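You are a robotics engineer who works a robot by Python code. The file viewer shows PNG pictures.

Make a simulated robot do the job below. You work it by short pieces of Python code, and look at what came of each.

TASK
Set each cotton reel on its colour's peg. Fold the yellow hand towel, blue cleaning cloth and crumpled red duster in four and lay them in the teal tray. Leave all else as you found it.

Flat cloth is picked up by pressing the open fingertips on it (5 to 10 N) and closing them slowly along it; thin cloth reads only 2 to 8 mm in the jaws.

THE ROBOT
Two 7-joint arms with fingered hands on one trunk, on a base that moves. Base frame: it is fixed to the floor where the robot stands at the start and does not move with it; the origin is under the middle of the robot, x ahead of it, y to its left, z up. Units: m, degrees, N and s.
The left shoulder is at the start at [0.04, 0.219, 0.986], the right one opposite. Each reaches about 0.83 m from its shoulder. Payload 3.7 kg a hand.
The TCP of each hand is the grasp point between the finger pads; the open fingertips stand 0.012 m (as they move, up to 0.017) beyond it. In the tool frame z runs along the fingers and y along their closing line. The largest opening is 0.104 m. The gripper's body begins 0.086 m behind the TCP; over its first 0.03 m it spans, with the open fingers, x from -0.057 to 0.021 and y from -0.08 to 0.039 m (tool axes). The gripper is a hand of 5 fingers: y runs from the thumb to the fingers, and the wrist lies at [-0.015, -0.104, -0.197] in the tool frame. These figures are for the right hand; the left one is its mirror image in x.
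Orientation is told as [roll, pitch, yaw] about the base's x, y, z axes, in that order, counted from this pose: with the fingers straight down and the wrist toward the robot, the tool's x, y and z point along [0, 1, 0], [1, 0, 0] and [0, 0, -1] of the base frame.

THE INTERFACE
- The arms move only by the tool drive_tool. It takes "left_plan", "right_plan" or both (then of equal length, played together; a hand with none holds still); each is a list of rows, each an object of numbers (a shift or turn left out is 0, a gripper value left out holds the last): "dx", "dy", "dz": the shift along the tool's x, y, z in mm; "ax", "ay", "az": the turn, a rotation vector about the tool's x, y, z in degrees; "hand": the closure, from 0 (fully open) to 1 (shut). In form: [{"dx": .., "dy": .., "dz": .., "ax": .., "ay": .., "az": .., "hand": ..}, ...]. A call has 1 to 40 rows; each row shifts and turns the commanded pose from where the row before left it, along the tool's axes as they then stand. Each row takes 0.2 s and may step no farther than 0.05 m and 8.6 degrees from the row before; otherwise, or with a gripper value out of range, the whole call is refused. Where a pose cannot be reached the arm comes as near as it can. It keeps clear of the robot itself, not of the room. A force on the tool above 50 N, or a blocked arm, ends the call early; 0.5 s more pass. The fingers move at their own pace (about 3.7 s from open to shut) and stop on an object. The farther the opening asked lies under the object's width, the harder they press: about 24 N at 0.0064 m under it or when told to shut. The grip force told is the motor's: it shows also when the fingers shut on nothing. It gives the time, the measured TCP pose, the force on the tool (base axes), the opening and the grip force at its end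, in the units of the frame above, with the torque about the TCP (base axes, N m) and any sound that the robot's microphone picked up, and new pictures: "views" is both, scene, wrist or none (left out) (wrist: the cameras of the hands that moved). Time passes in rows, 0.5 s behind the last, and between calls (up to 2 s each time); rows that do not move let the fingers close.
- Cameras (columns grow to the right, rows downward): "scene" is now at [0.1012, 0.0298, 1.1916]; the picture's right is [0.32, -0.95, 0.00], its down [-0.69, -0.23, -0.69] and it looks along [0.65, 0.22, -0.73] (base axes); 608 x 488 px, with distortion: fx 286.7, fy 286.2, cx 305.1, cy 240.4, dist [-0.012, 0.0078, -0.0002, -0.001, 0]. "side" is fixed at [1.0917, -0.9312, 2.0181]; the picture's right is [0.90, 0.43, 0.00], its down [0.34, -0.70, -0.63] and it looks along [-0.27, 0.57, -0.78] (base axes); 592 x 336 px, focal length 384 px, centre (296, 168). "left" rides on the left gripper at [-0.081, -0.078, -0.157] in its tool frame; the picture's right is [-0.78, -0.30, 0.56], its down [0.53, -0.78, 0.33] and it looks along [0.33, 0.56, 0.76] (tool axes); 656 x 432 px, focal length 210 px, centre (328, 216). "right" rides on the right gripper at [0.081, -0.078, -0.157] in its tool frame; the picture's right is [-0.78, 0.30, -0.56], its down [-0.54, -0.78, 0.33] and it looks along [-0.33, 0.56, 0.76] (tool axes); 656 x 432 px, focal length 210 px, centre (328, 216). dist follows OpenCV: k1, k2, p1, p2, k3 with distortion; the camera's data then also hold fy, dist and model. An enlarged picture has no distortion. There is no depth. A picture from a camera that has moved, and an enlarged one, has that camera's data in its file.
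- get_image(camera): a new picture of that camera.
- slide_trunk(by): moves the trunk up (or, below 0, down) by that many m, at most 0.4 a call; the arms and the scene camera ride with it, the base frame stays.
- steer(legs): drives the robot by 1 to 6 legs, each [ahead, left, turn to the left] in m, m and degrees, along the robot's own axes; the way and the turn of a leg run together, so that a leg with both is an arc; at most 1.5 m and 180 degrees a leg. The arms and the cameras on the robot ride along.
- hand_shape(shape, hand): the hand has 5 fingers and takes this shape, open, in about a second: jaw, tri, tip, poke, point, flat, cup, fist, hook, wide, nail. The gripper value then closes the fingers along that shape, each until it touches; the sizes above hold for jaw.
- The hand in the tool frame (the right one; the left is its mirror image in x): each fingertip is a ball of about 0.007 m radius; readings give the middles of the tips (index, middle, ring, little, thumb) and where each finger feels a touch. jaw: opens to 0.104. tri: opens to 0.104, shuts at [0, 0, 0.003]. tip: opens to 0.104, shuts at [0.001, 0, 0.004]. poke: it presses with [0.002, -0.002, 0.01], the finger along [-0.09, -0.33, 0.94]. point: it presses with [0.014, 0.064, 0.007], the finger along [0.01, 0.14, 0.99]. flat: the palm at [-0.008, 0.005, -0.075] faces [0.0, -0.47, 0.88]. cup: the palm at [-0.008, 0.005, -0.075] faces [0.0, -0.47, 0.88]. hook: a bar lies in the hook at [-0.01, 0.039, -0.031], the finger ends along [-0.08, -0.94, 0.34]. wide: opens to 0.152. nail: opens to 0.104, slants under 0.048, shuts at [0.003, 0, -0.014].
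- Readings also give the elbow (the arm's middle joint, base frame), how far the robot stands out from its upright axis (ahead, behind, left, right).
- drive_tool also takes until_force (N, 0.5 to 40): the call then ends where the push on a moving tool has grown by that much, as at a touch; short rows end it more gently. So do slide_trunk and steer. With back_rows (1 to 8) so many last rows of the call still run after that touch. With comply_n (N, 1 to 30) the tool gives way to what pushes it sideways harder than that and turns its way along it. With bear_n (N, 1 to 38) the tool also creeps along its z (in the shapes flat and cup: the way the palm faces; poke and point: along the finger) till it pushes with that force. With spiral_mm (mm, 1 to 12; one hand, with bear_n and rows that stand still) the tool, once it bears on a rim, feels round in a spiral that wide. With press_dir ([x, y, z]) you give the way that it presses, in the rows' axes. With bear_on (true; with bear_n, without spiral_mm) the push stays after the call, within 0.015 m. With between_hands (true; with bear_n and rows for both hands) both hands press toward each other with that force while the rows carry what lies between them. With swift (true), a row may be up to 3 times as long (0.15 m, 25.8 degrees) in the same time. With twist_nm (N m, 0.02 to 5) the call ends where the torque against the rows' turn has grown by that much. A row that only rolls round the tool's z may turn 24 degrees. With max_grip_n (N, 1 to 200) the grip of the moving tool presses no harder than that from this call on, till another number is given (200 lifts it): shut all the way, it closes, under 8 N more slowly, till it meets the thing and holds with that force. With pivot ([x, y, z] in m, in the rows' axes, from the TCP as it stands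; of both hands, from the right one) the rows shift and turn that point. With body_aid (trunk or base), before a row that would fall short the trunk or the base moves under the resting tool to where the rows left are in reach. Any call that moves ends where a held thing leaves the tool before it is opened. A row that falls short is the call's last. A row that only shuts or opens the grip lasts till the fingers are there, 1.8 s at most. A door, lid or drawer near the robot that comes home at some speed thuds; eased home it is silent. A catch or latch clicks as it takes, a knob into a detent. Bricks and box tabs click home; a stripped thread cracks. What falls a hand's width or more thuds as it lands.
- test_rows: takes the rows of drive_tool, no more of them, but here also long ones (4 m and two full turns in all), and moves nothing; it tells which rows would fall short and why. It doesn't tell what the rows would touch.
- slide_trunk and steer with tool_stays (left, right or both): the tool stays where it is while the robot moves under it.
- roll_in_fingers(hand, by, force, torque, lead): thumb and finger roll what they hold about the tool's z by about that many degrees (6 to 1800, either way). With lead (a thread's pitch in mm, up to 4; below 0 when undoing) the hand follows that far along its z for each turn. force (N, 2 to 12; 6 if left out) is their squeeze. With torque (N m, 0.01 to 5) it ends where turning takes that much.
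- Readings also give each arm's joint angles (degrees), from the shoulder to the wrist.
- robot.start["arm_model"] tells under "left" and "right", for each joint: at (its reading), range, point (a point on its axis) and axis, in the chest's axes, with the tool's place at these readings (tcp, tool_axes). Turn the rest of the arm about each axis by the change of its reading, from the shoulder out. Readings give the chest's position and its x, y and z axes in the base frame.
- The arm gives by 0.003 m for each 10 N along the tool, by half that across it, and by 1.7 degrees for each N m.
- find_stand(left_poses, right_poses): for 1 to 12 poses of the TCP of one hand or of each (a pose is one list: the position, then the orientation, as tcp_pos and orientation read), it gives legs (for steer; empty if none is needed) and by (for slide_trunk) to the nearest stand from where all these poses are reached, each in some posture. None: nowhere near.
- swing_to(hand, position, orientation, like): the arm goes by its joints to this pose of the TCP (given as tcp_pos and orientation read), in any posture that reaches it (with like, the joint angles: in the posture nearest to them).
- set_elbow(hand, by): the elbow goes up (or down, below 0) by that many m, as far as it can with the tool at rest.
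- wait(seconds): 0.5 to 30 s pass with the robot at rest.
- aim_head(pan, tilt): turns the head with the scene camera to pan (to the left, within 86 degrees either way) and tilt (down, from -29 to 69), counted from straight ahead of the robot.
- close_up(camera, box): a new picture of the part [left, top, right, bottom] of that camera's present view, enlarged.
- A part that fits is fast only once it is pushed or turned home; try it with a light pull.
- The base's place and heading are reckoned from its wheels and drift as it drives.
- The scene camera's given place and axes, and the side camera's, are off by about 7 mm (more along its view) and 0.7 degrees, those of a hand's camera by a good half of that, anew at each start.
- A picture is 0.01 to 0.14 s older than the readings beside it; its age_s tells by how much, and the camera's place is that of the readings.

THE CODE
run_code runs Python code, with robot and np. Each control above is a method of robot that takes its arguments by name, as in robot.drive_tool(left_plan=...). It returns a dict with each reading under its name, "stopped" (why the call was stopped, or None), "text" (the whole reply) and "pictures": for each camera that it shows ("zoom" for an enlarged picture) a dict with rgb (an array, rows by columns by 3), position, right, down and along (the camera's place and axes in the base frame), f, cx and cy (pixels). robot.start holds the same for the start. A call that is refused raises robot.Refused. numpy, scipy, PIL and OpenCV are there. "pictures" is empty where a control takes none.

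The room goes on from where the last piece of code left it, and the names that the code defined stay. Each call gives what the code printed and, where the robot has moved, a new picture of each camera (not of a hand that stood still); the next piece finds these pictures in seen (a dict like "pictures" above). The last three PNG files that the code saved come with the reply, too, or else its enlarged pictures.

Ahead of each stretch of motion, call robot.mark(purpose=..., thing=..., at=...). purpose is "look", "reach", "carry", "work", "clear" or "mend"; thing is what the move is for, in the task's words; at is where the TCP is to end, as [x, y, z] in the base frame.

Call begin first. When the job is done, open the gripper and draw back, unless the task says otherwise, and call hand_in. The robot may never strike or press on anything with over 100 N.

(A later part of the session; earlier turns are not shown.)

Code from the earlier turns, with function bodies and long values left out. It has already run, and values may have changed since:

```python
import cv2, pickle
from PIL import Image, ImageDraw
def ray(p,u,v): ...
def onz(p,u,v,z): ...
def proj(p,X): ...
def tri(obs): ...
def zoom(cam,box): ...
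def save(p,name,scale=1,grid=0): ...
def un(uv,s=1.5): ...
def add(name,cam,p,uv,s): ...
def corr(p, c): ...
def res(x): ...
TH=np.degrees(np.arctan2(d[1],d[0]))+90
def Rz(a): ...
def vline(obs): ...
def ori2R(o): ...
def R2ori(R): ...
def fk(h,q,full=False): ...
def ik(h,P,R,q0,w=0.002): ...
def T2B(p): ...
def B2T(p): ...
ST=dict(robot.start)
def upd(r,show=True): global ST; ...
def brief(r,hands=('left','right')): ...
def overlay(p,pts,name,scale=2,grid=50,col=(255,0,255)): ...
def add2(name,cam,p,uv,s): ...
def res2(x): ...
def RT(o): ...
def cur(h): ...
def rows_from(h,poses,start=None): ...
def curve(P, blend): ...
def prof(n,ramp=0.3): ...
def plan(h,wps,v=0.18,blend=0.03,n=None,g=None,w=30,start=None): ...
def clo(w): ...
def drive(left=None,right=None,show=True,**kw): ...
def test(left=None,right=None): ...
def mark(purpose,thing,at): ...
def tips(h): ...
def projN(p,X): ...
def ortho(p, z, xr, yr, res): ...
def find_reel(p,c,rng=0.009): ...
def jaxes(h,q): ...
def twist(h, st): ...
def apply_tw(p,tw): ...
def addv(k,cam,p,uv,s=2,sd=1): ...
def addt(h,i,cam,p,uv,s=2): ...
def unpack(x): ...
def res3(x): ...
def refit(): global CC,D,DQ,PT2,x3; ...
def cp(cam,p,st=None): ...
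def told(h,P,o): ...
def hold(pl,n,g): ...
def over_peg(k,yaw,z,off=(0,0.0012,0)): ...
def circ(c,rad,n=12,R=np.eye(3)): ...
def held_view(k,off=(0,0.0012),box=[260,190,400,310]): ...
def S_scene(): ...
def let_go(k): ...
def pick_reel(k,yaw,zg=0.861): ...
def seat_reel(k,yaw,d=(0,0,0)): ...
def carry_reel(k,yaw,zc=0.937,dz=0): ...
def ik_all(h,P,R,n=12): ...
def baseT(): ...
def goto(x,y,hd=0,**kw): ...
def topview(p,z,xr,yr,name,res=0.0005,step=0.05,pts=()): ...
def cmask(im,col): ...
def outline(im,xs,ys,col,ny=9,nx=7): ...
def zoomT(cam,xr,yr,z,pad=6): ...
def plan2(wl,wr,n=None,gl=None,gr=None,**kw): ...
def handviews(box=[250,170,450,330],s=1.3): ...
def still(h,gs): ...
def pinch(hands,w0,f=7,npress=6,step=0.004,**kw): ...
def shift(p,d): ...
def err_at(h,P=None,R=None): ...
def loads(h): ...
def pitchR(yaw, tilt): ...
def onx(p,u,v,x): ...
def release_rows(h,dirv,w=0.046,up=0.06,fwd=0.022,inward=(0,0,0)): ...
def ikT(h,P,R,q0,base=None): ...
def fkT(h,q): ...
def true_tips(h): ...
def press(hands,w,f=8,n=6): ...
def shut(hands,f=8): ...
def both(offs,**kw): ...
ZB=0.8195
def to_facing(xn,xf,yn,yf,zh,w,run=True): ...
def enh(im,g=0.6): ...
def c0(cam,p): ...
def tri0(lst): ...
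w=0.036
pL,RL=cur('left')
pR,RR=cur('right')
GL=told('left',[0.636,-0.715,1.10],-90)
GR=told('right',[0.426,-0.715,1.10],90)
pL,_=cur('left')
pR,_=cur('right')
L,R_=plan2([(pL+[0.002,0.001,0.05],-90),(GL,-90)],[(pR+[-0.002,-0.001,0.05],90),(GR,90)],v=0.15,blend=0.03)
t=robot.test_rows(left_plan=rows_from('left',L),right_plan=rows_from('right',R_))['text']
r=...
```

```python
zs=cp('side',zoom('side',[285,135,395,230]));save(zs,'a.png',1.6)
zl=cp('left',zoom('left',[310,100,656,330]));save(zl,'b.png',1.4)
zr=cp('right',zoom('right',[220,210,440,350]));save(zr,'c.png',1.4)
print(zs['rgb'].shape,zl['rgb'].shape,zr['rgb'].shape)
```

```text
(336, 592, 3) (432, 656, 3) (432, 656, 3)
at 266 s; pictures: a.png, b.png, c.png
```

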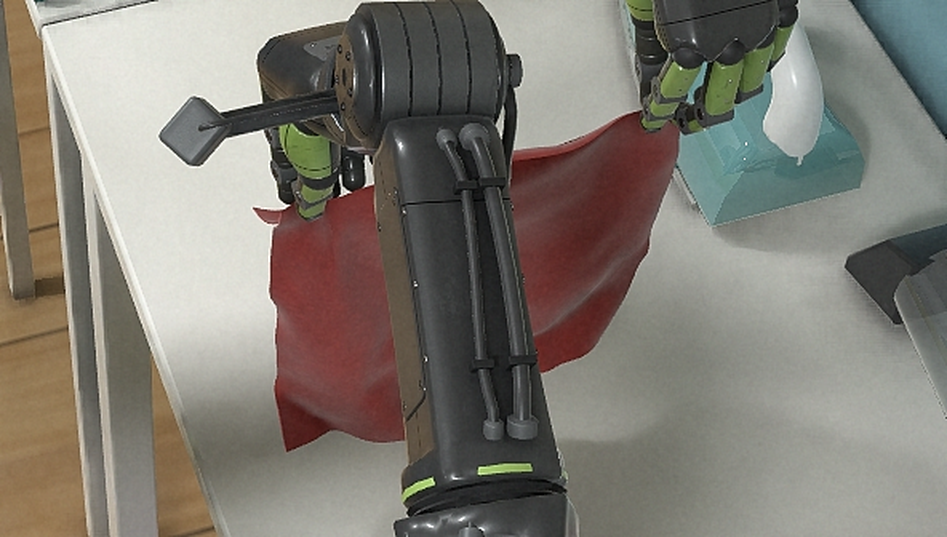

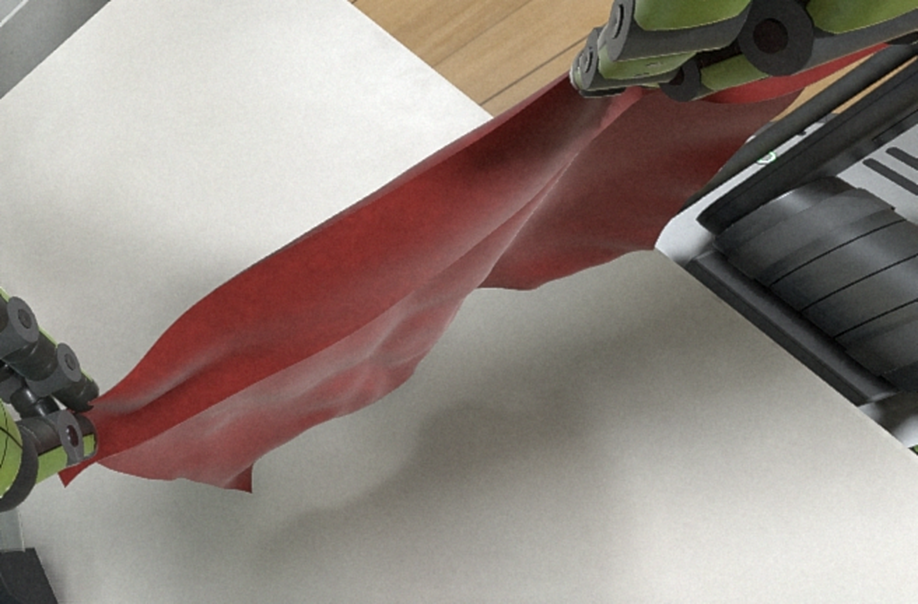

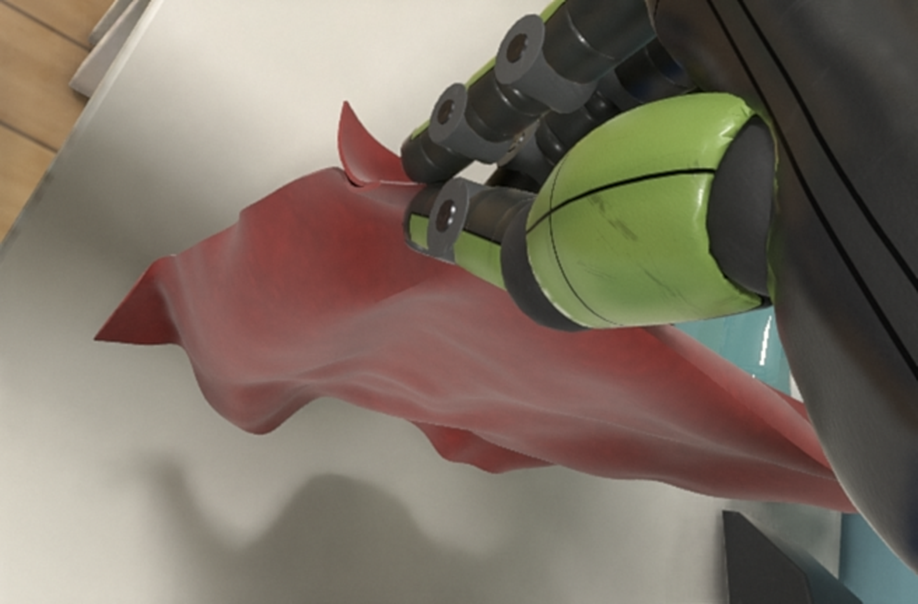

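```python
X,e=tri([(zs,*un((287,451),1.6)),(zr,*un((95,339),1.4))]);print('near bottom',B2T(X),e)
X,e=tri([(zs,*un((253,208),1.6)),(zr,*un((345,101),1.4))]);print('near top',B2T(X),e)
def ony(p,uv,y):
    o,d=ray(p,*uv);o=B2T(o);d=B2T(d);return o+d*(y-o[1])/d[1]
for y in (-0.69,-0.70,-0.715): print(y,'far bottom',ony(zl,un((252,492),1.4),y))
def vert(p,y,xr_,zr_,name,res=0.0005):
    xs=np.arange(xr_[0],xr_[1],res);zs_=np.arange(zr_[1],zr_[0],-res)
    Zg,Xg=np.meshgrid(zs_,xs,indexing='ij');X=np.stack([Xg,np.full_like(Xg,y),Zg],-1)@Rz(TH).T
    u,v=projN(p,X);I=Image.fromarray(cv2.remap(p['rgb'],u.astype(np.float32),v.astype(np.float32),cv2.INTER_CUBIC));d=ImageDraw.Draw(I)
    for x in np.arange(np.ceil(xr_[0]/.05)*.05,xr_[1],.05):
        d.text(((x-xr_[0])/res-10,2),'%.2f'%x,fill=(255,0,255))
        for z in np.arange(np.ceil(zr_[0]/.05)*.05,zr_[1],.05):
            u=(x-xr_[0])/res;v=(zr_[1]-z)/res;d.line([(u-3,v),(u+3,v)],fill=0);d.line([(u,v-3),(u,v+3)],fill=0);d.text((2,v-5),'%.2f'%z,fill=(255,0,255))
    I.save(name)
vert(zs,-0.725,(0.35,0.70),(0.80,1.15),'a.png')
```

```text
near bottom [ 0.4116 -0.7393  0.8658] [0.0026229655366237226, 0.002622965536623913]
near top [ 0.4047 -0.6866  1.0517] [0.004472257418848771, 0.004472257418848604]
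-0.69 far bottom [ 0.6249 -0.69    0.9498]
-0.7 far bottom [ 0.6382 -0.7     0.89  ]
-0.715 far bottom [ 0.6583 -0.715   0.8004]
at 266 s; pictures: a.png
```

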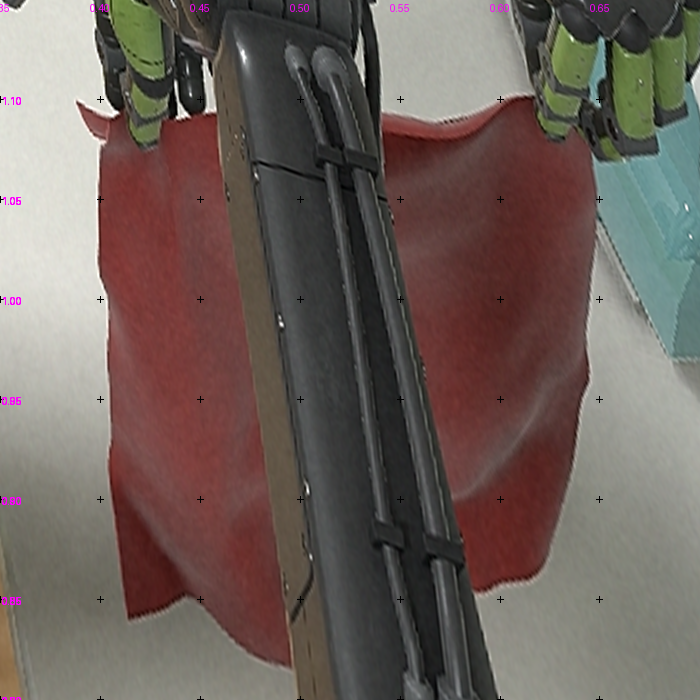

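```python
path=[(-0.695,1.066),(-0.635,1.030),(-0.470,0.868),(-0.432,0.8385)]
wl=[(told('left',[0.640,y,z],-90),-90) for y,z in path]
wr=[(told('right',[0.421,y,z],90),90) for y,z in path]
L,R_=plan2(wl,wr,v=0.13,blend=0.03)
t=robot.test_rows(left_plan=rows_from('left',L),right_plan=rows_from('right',R_))['text'];print(len(L),t)
print(np.round([a[0] for a in R_],3))
```

```text
20 every row is in reach
left fingertips at the last pose, as now bent (base frame): [[0.761, 0.116, 0.839], [0.774, 0.129, 0.839], [0.784, 0.143, 0.843], [0.796, 0.151, 0.856], [0.757, 0.131, 0.839]]
right fingertips at the last pose, as now bent (base frame): [[0.59, -0.023, 0.836], [0.608, -0.014, 0.838], [0.619, -0.003, 0.841], [0.629, 0.008, 0.853], [0.603, -0.027, 0.837]]
[[ 0.426 -0.708  1.093]
 [ 0.424 -0.703  1.086]
 [ 0.423 -0.695  1.076]
 [ 0.421 -0.682  1.064]
 [ 0.42  -0.664  1.051]
 [ 0.42  -0.643  1.038]
 [ 0.42  -0.623  1.023]
 [ 0.42  -0.605  1.006]
 [ 0.42  -0.587  0.988]
 [ 0.42  -0.569  0.971]
 [ 0.42  -0.551  0.953]
 [ 0.42  -0.533  0.936]
 [ 0.42  -0.515  0.918]
 [ 0.42  -0.497  0.901]
 [ 0.42  -0.479  0.883]
 [ 0.42  -0.463  0.869]
 [ 0.42  -0.45   0.857]
 [ 0.42  -0.439  0.849]
 [ 0.419 -0.432  0.843]
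 [ 0.419 -0.428  0.84 ]]
at 266 s; pictures: scene, side
```

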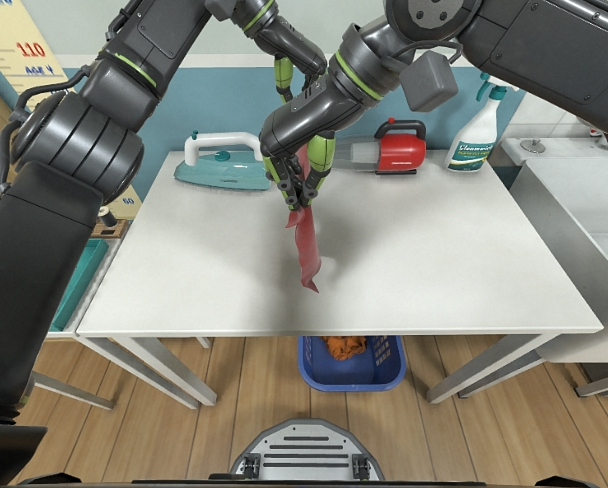

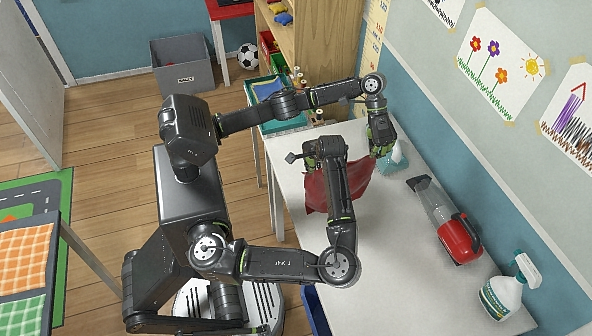

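```python
path=[(-0.695,1.066),(-0.635,1.030),(-0.482,0.888),(-0.446,0.872)]
wl=[(told('left',[0.640,y,z],-90),-90) for y,z in path]
wr=[(told('right',[0.421,y,z],90),90) for y,z in path]
L,R_=plan2(wl,wr,v=0.13,blend=0.03)
mark('work','crumpled red duster',wr[-1][0])
r=drive(L,R_)
print(B2T(ST['left_ft_force']),B2T(ST['right_ft_force']))
xr,yr=(0.34,0.72),(-0.76,-0.32)
p=zoomT('scene',xr,yr,ZB+0.003);save(p,'a.png',1.5)
p2=zoomT('side',xr,yr,ZB+0.003);save(p2,'b.png',1.5)
save(zoom('left',[280,100,656,350]),'c.png',1.4)
```

```text
t 270.5 stopped None base [0.5388, -0.4934, 43.6] chest [0.5386, -0.488, 1.1344]
  left T [ 0.64   -0.4488  0.877 ] ori [ -0.1   0.2 -90.2] F [-0.8, -0.3, -0.2] w 0.0 g 23.9 q [71.8, 32.1, -52.7, 41.3, 96.0, -92.9, -85.0]
  right T [ 0.4204 -0.4407  0.8741] ori [ 0.  -0.1 89.7] F [0.5, 0.3, 0.2] w 0.0 g 24.2 q [81.2, -16.2, -91.8, 68.8, 85.1, -50.5, -5.5]
[-0.7876  0.3312 -0.2   ] [ 0.5695 -0.1252  0.2   ]
at 271 s; pictures: scene, right, left, side, a.png, b.png, c.png
```

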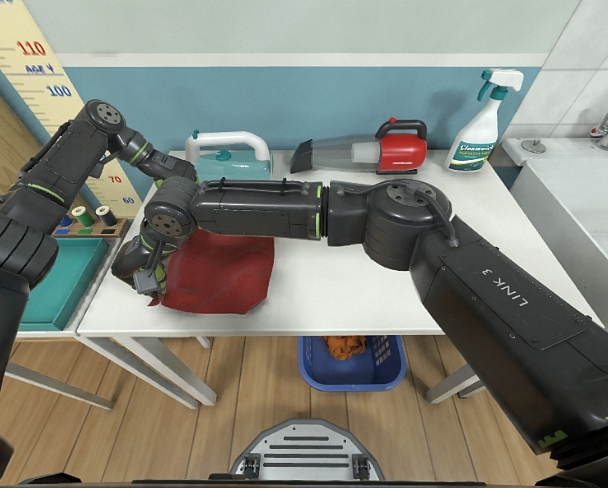

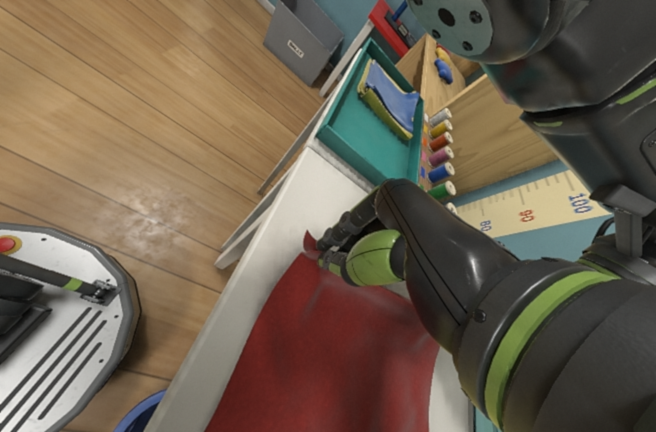

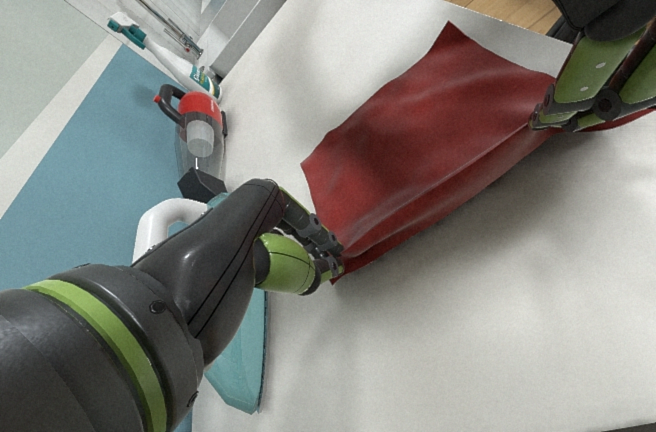

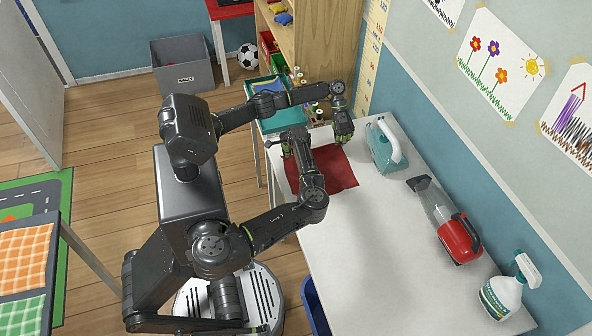

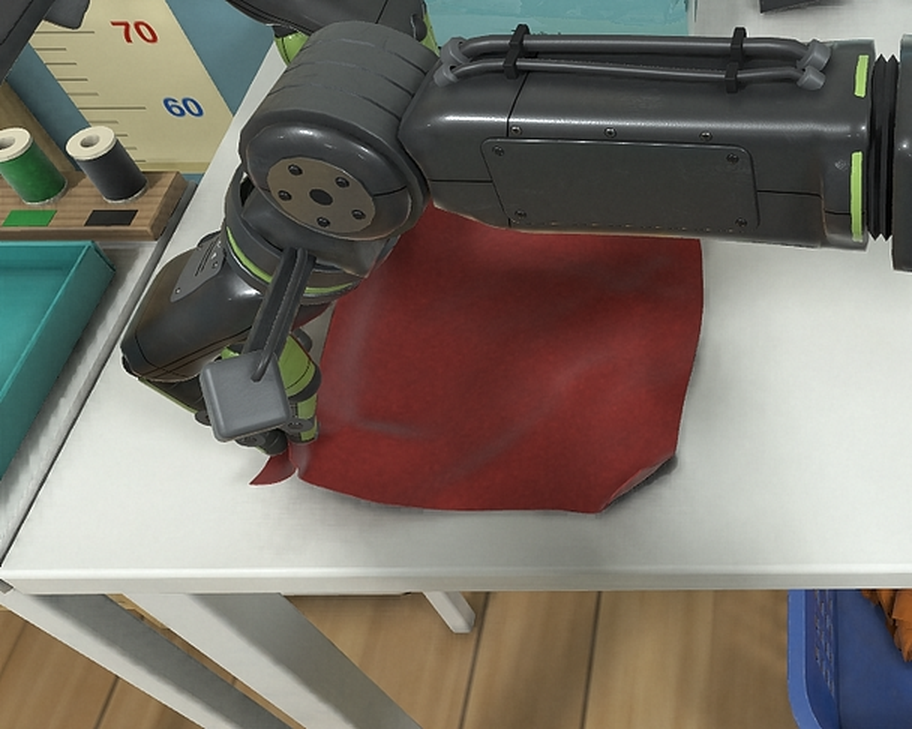

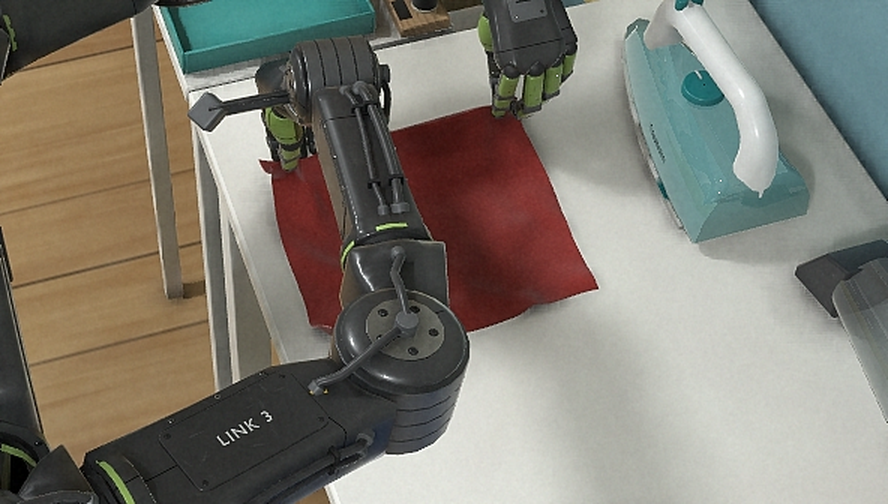

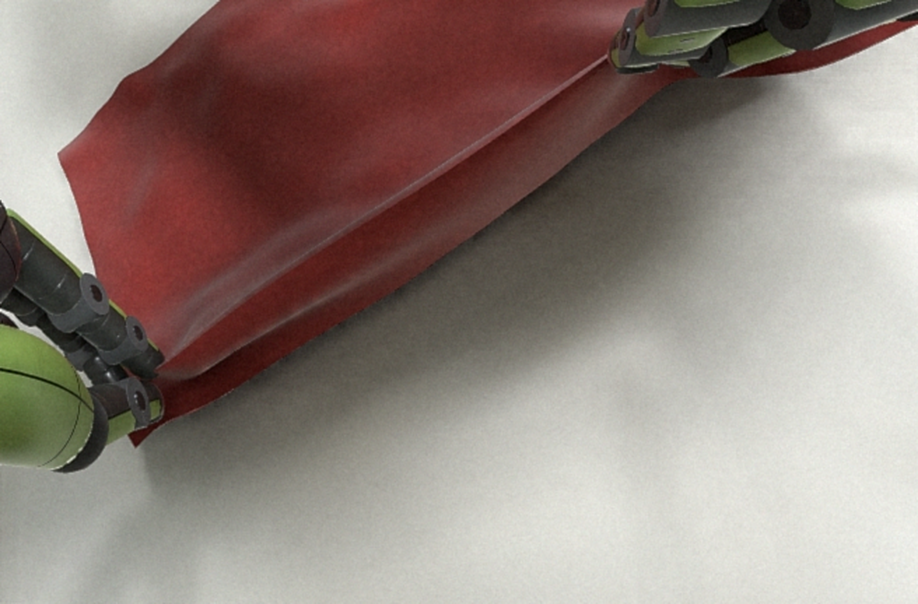

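```python
za=cp('scene',zoom('scene',[225,275,295,331]));save(za,'a.png',1.3)
zb=cp('left',zoom('left',[400,0,560,105]));save(zb,'b.png',1.3)
zc=zoomT('side',(0.37,0.50),(-0.74,-0.60),ZB);save(zc,'c.png',1.5)
```

```text
at 271 s; pictures: a.png, b.png, c.png
```

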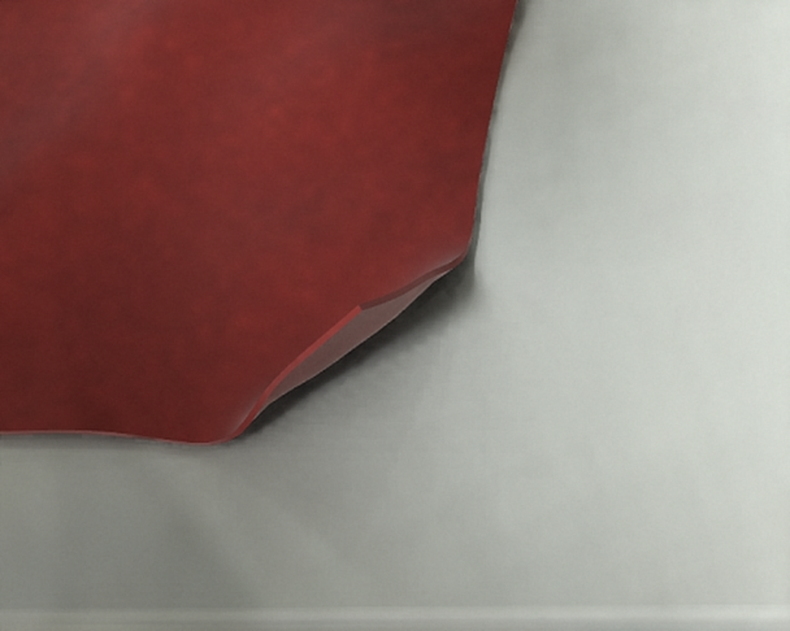

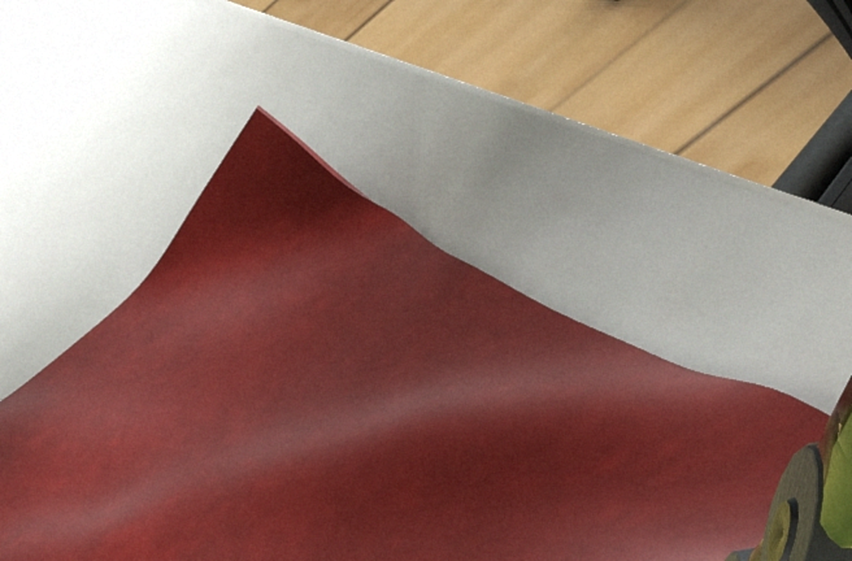

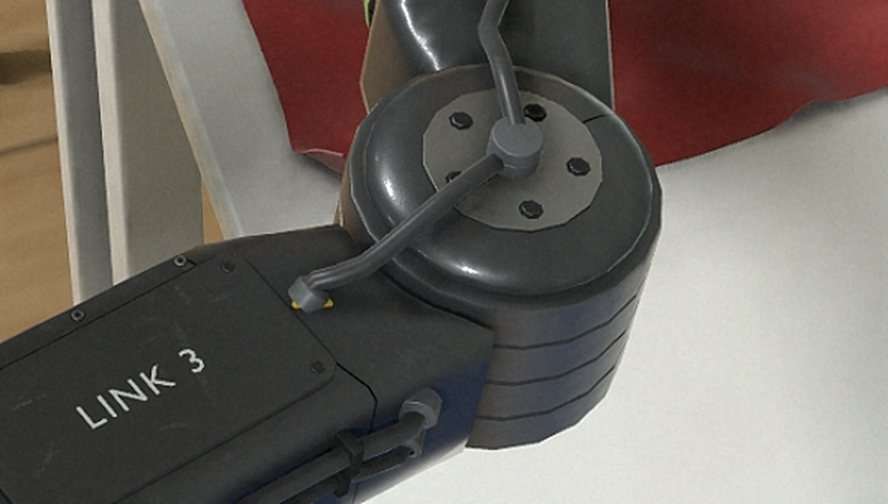

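```python
path=[(-0.453,0.847),(-0.450,0.8375),(-0.428,0.837)]
wl=[(told('left',[0.640,y,z],-90),-90) for y,z in path]
wr=[(told('right',[0.421,y,z],90),90) for y,z in path]
L,R_=plan2(wl,wr,v=0.06,blend=0.008)
print(len(L))
r=drive(L,R_)
print(B2T(ST['left_ft_force']),B2T(ST['right_ft_force']))
save(zoom('left',[280,100,656,350]),'c.png',1.4)
p=zoomT('scene',xr,yr,ZB+0.003);save(p,'a.png',1.5)
save(zoom('right',[220,170,470,370]),'b.png',1.4)
```

```text
7
t 272.2 stopped None base [0.5388, -0.4934, 43.6] chest [0.5384, -0.4881, 1.1353]
  left T [ 0.6403 -0.4328  0.8418] ori [  0.    0.1 -90.2] F [-0.7, -1.0, 0.4] w 0.0 g 23.5 q [70.0, 30.7, -52.2, 34.6, 94.9, -91.5, -91.7]
  right T [ 0.4197 -0.4242  0.839 ] ori [ 0.2  0.1 90.1] F [1.0, 0.6, 1.0] w 0.0 g 24.4 q [74.8, -20.1, -91.0, 61.4, 81.6, -50.4, -10.3]
[-1.1955 -0.2463  0.4   ] [ 1.139  -0.2505  1.    ]
at 272 s; pictures: scene, right, left, side, c.png, a.png, b.png
```

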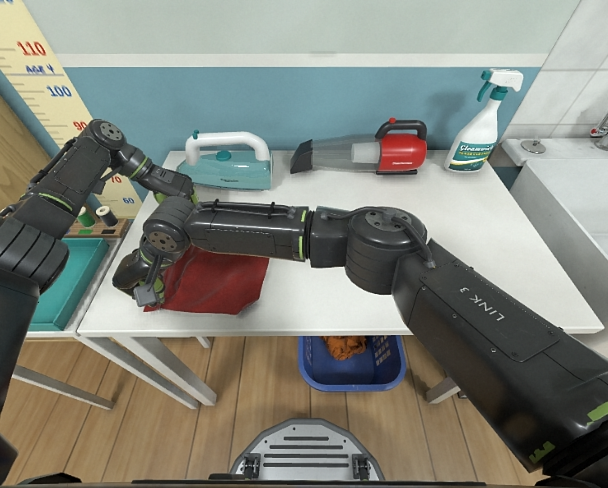

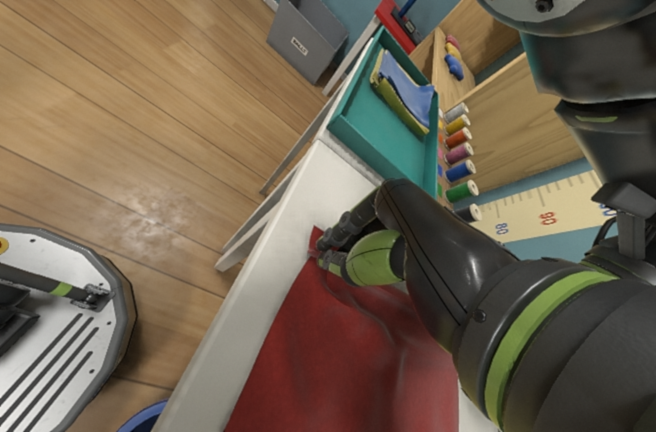

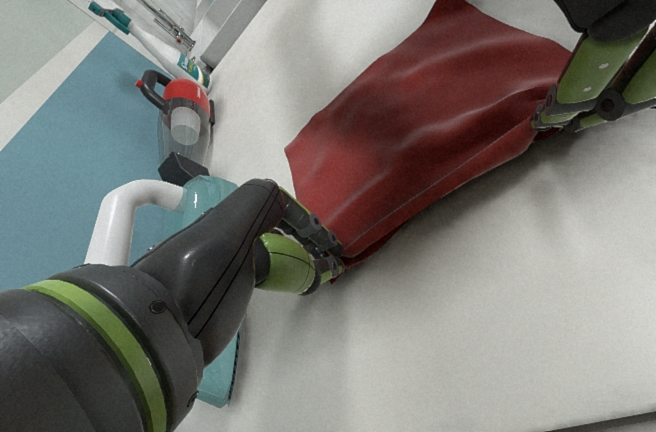

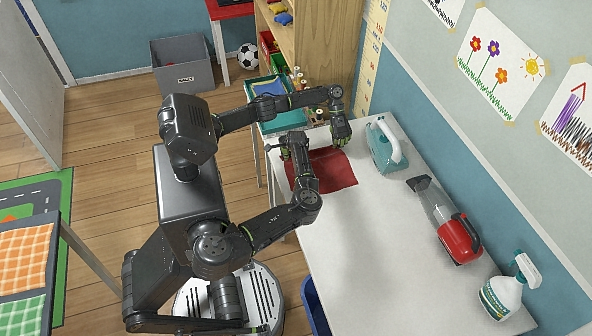

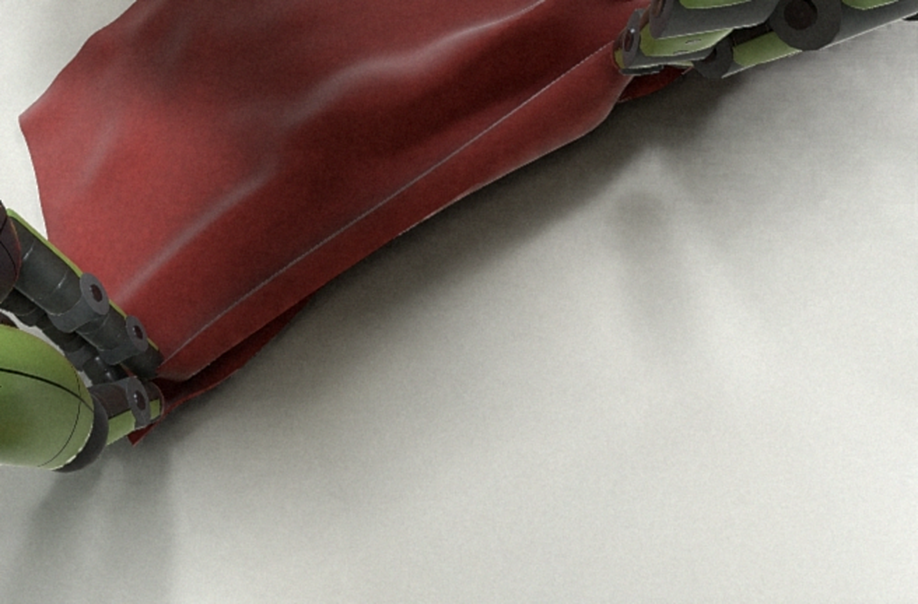

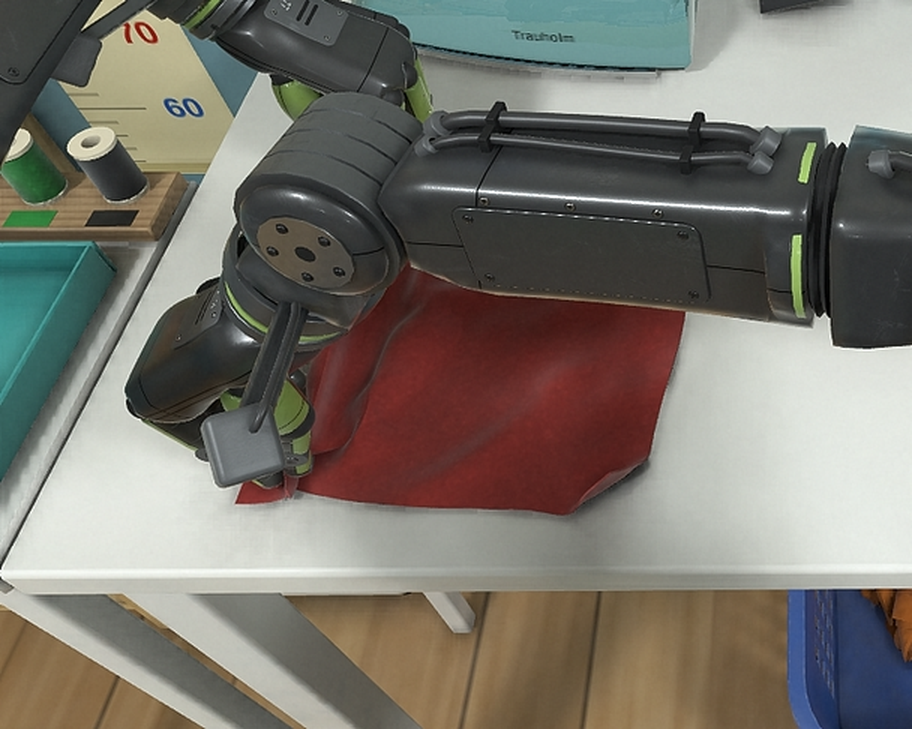

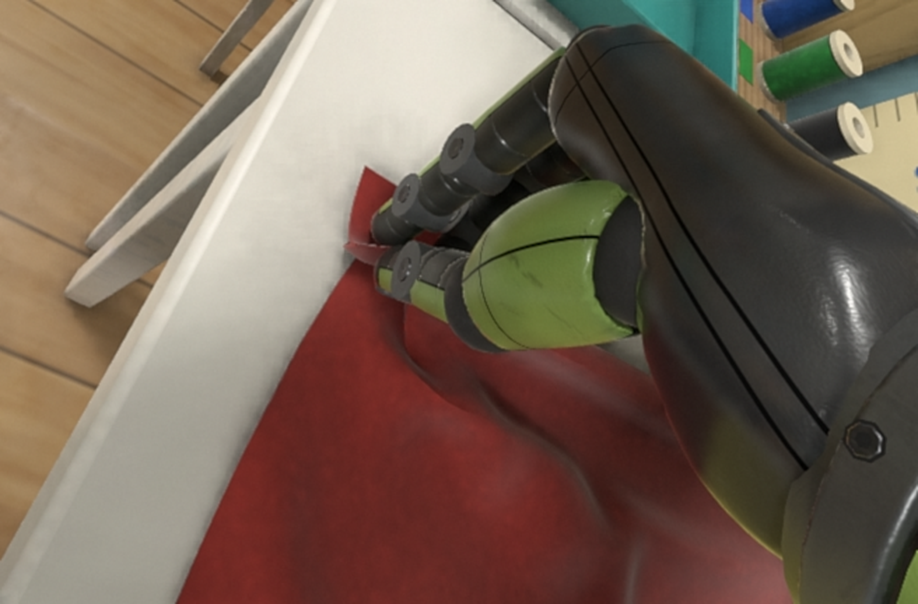

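```python
def smooth_rows(h,sx):
    p,R=cur(h);g=clo(0.040)
    seq=[(0,0,None),(0,0,None),(0.001,0,g),(0.0035,0,g),(0.0063,0.0005,g),(0.0091,0.001,g),(0.0119,0.0015,g),(0.0147,0.002,g),(0.0175,0.0025,g),(0.021,0.003,g),(0.025,0.0038,g),(0.028,0.0045,g)]
    return [(p+[sx*b,a,-0.003],R,gg) for a,b,gg in seq]
L=smooth_rows('left',1);R_=smooth_rows('right',-1)
r=drive(L,R_,bear_n=3)
for h in ('left','right'): loads(h)
save(zoom('left',[280,100,656,350]),'c.png',1.4)
p=zoomT('scene',xr,yr,ZB+0.003);save(p,'a.png',1.5)
save(zoom('right',[220,170,470,370]),'b.png',1.4)
```

```text
t 274.3 stopped None base [0.5388, -0.4934, 43.6] chest [0.5384, -0.4883, 1.1353]
  left T [ 0.6428 -0.4181  0.8365] ori [  0.   -0.4 -90.1] F [0.3, -0.3, 1.0] w 0.0399 g 0.1 q [71.8, 28.7, -52.1, 26.2, 94.4, -92.6, -97.4]
  right T [ 0.4173 -0.4104  0.8348] ori [ 0.2 -0.2 90.1] F [0.3, -0.1, 2.7] w 0.0403 g 0.1 q [73.8, -23.0, -90.8, 57.4, 81.6, -49.9, -11.8]
['right hand out of reach, approached as far as the arm can: row 8 (row 8: joint 2 at its end (1 is at the shoulder); short by 0.0 m and 0.0 degrees)']
left F(T) [-1.0004  0.3535  7.09  ] F now [ 0.0121 -0.4241  1.    ] M tool [-0.0279  0.015   0.0001] tips [[-0.0064, 0.0263, 0.004], [0.0106, 0.0268, 0.0039], [0.0278, 0.0282, -0.0004], [0.0424, 0.03, -0.0116], [0.0002, -0.0282, 0.0037]]
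right F(T) [-0.7957 -1.1192  7.35  ] F now [ 0.1494 -0.2787  2.7   ] M tool [-0.0853 -0.012   0.0197] tips [[0.0055, 0.0256, 0.0039], [-0.0111, 0.0267, 0.0037], [-0.0277, 0.0276, -0.0005], [-0.0435, 0.03, -0.0114], [0.0001, -0.0283, 0.0034]]
at 274 s; pictures: scene, right, left, side, c.png, a.png, b.png
```

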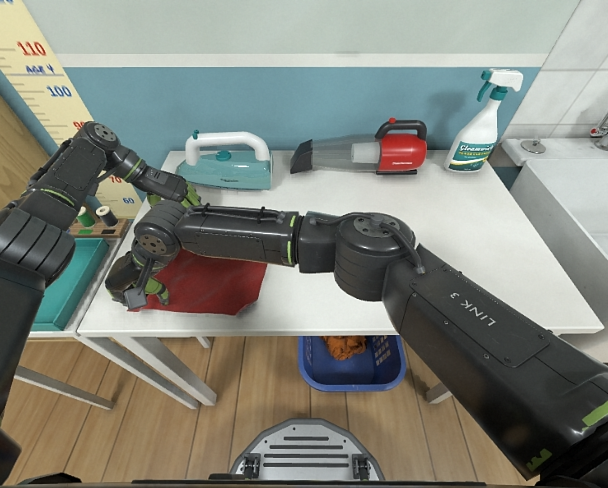

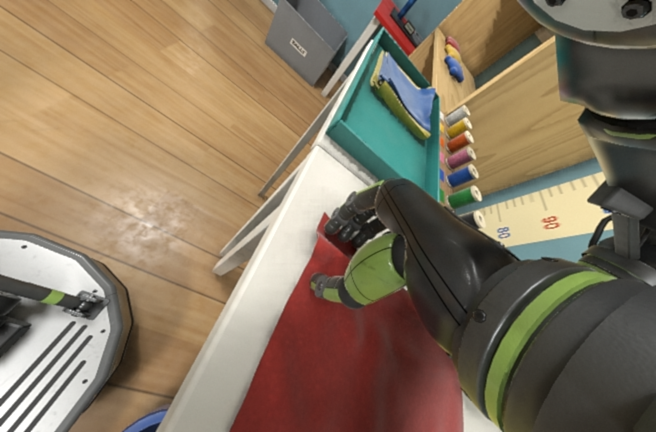

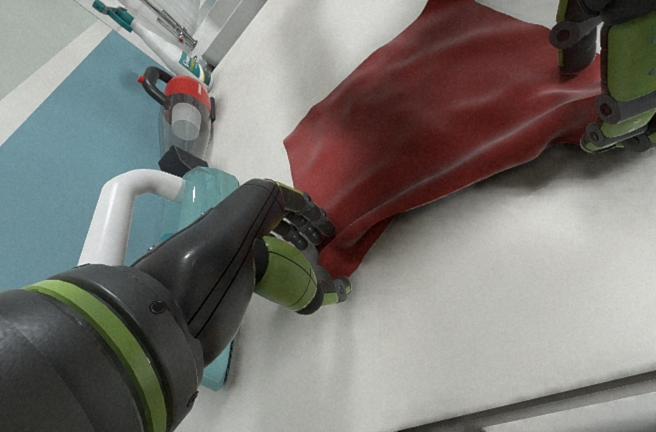

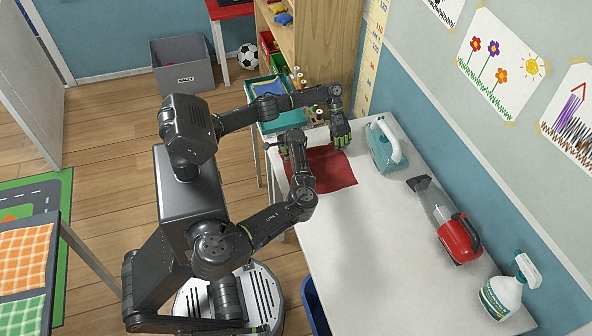

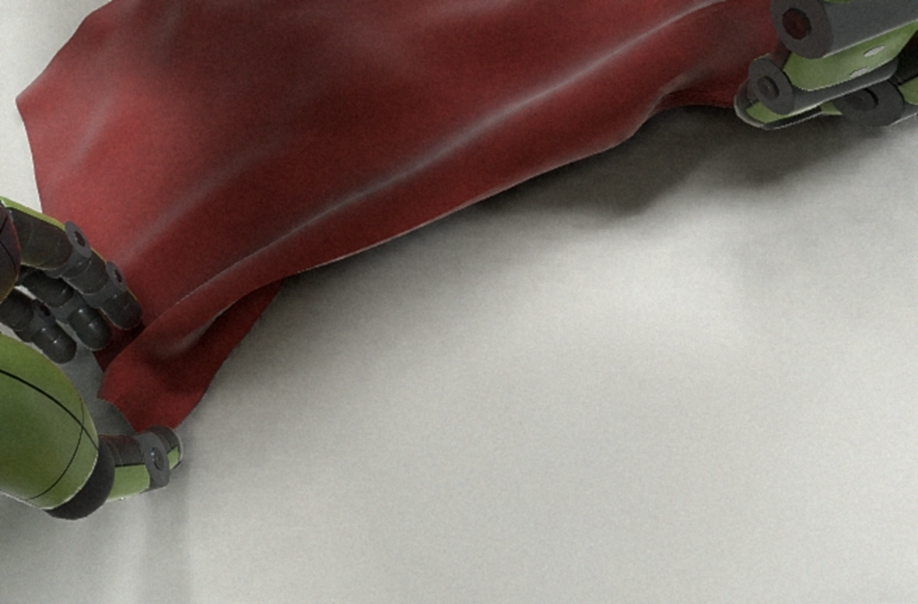

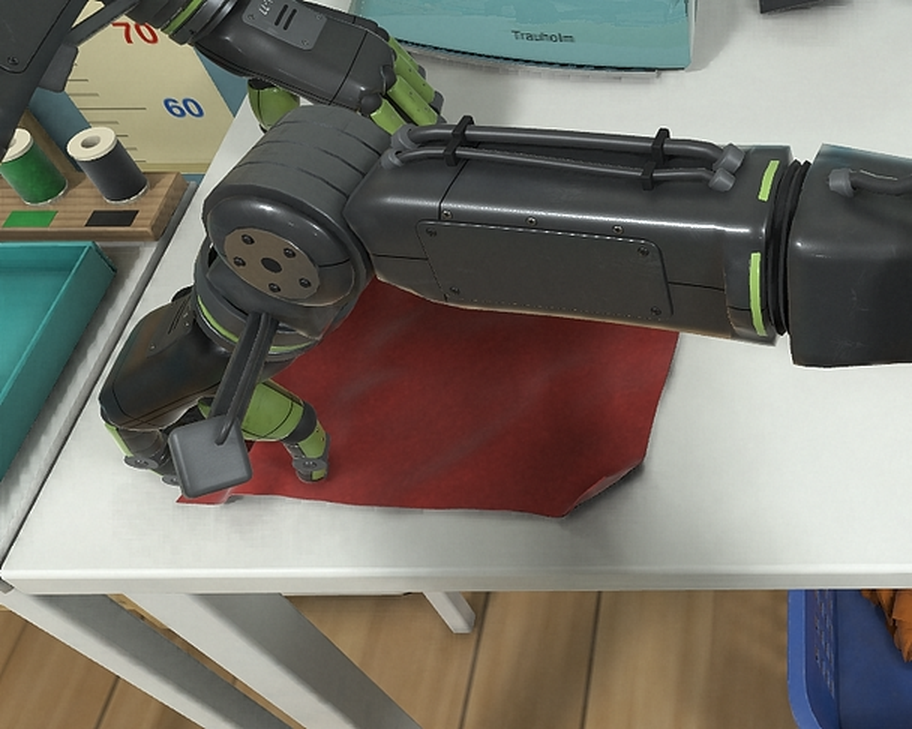

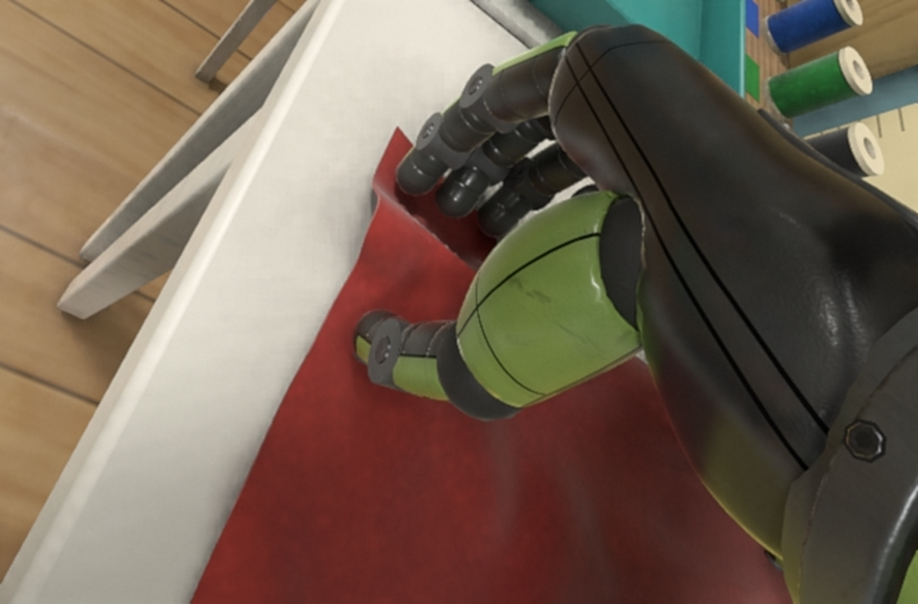

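```python
q=cp('left',zoom('left',[315,200,445,300]));save(q,'a.png',1.4)
q=cp('left',zoom('left',[460,110,610,220]));save(q,'b.png',1.4)
q=zoomT('left',(0.42,0.69),(-0.50,-0.37),ZB+0.003)
_=topview(q,ZB+0.003,(0.40,0.70),(-0.56,-0.34),'c.png',res=0.0004,step=0.02,pts=true_tips('left'))
```

```text
at 274 s; pictures: a.png, b.png, c.png
```

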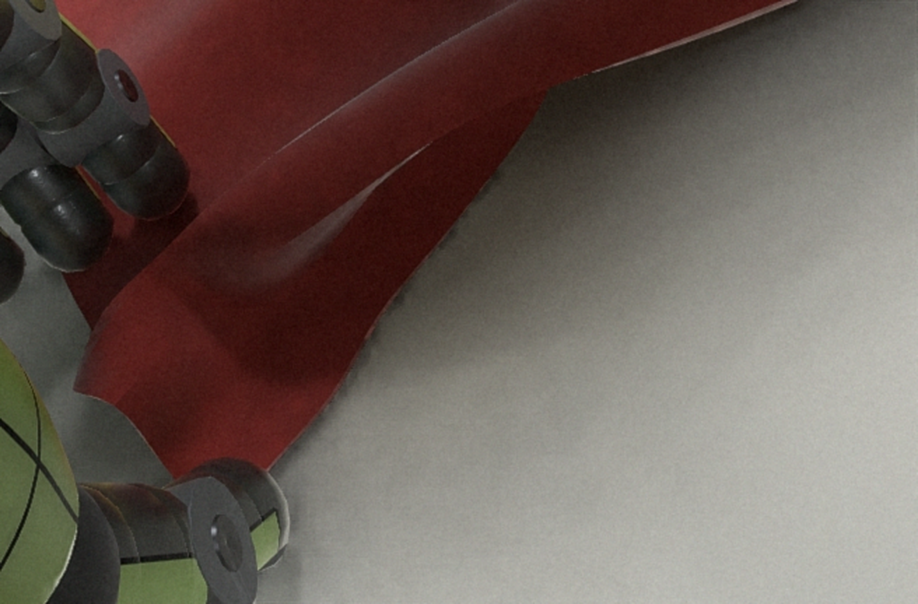

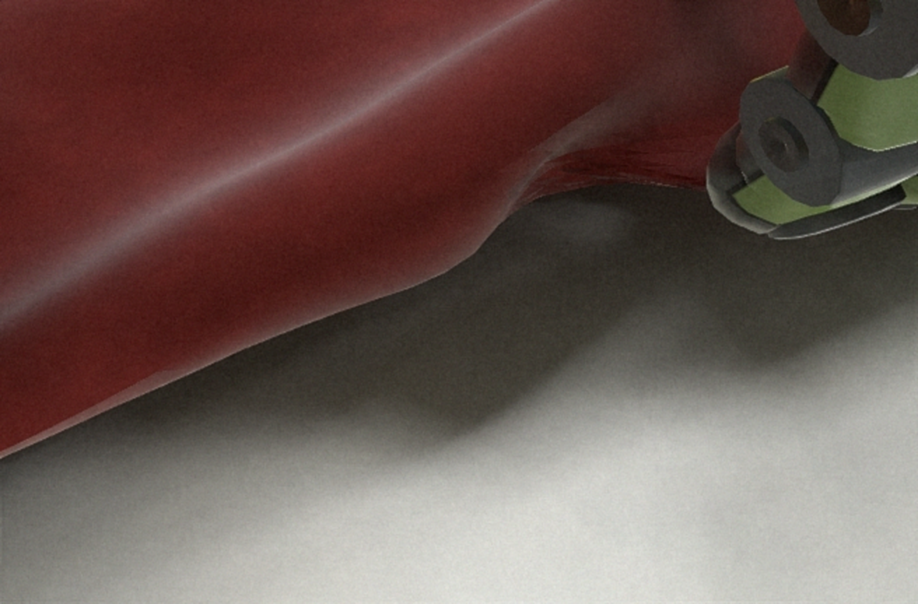

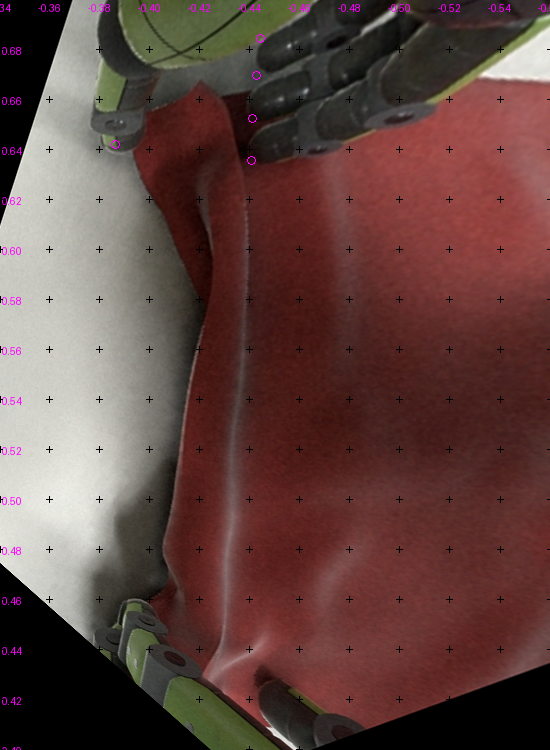

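```python
xr,yr=(0.34,0.72),(-0.80,-0.32)
p=zoomT('scene',xr,yr,ZB+0.002);im,xs,ys=topview(p,ZB+0.002,xr,yr,'a.png')
p2=zoomT('side',xr,yr,ZB+0.002);im2,_,_=topview(p2,ZB+0.002,xr,yr,'b.png')
q=cp('left',zoom('left',[270,0,656,300]));topview(q,ZB+0.002,xr,yr,'c.png')
print([ (j['range']) for j in robot.start['arm_model']['right']['joints']] if 'joints' in robot.start['arm_model']['right'] else robot.start['arm_model']['right'])
```

```text
{'at': [114.61, 17.93, -80.82, 107.2, -99.51, 98.36, -92.21], 'range': [[-66.0, 170.0], [-23.0, 147.0], [-147.0, 147.0], [2.0, 144.0], [-164.0, 164.0], [-115.0, 115.0], [-172.0, 172.0]], 'point': [[0.04, -0.1524, 0.0003], [0.04, -0.2209, 0.0002], [0.1223, -0.2503, 0.0378], [0.3186, -0.3, 0.1312], [0.3312, -0.2078, 0.1538], [0.3202, -0.0111, 0.1825], [0.3531, -0.0109, 0.1384]], 'axis': [[0.0, -1.0, -0.0018], [0.4165, 0.0016, -0.9092], [0.865, -0.3086, 0.3957], [-0.4558, -0.1533, 0.8768], [-0.0552, 0.988, 0.1441], [-0.8009, 0.0423, -0.5973], [0.598, 0.0032, -0.8015]], 'slides': [False, False, False, False, False, False, False], 'tcp': [0.4237, 0.0047, -0.0152], 'tool_axes': [[0.0012, 1.0, 0.0048], [1.0, -0.0011, -0.0048], [-0.0048, 0.0048, -1.0]]}
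at 274 s; pictures: a.png, b.png, c.png
```

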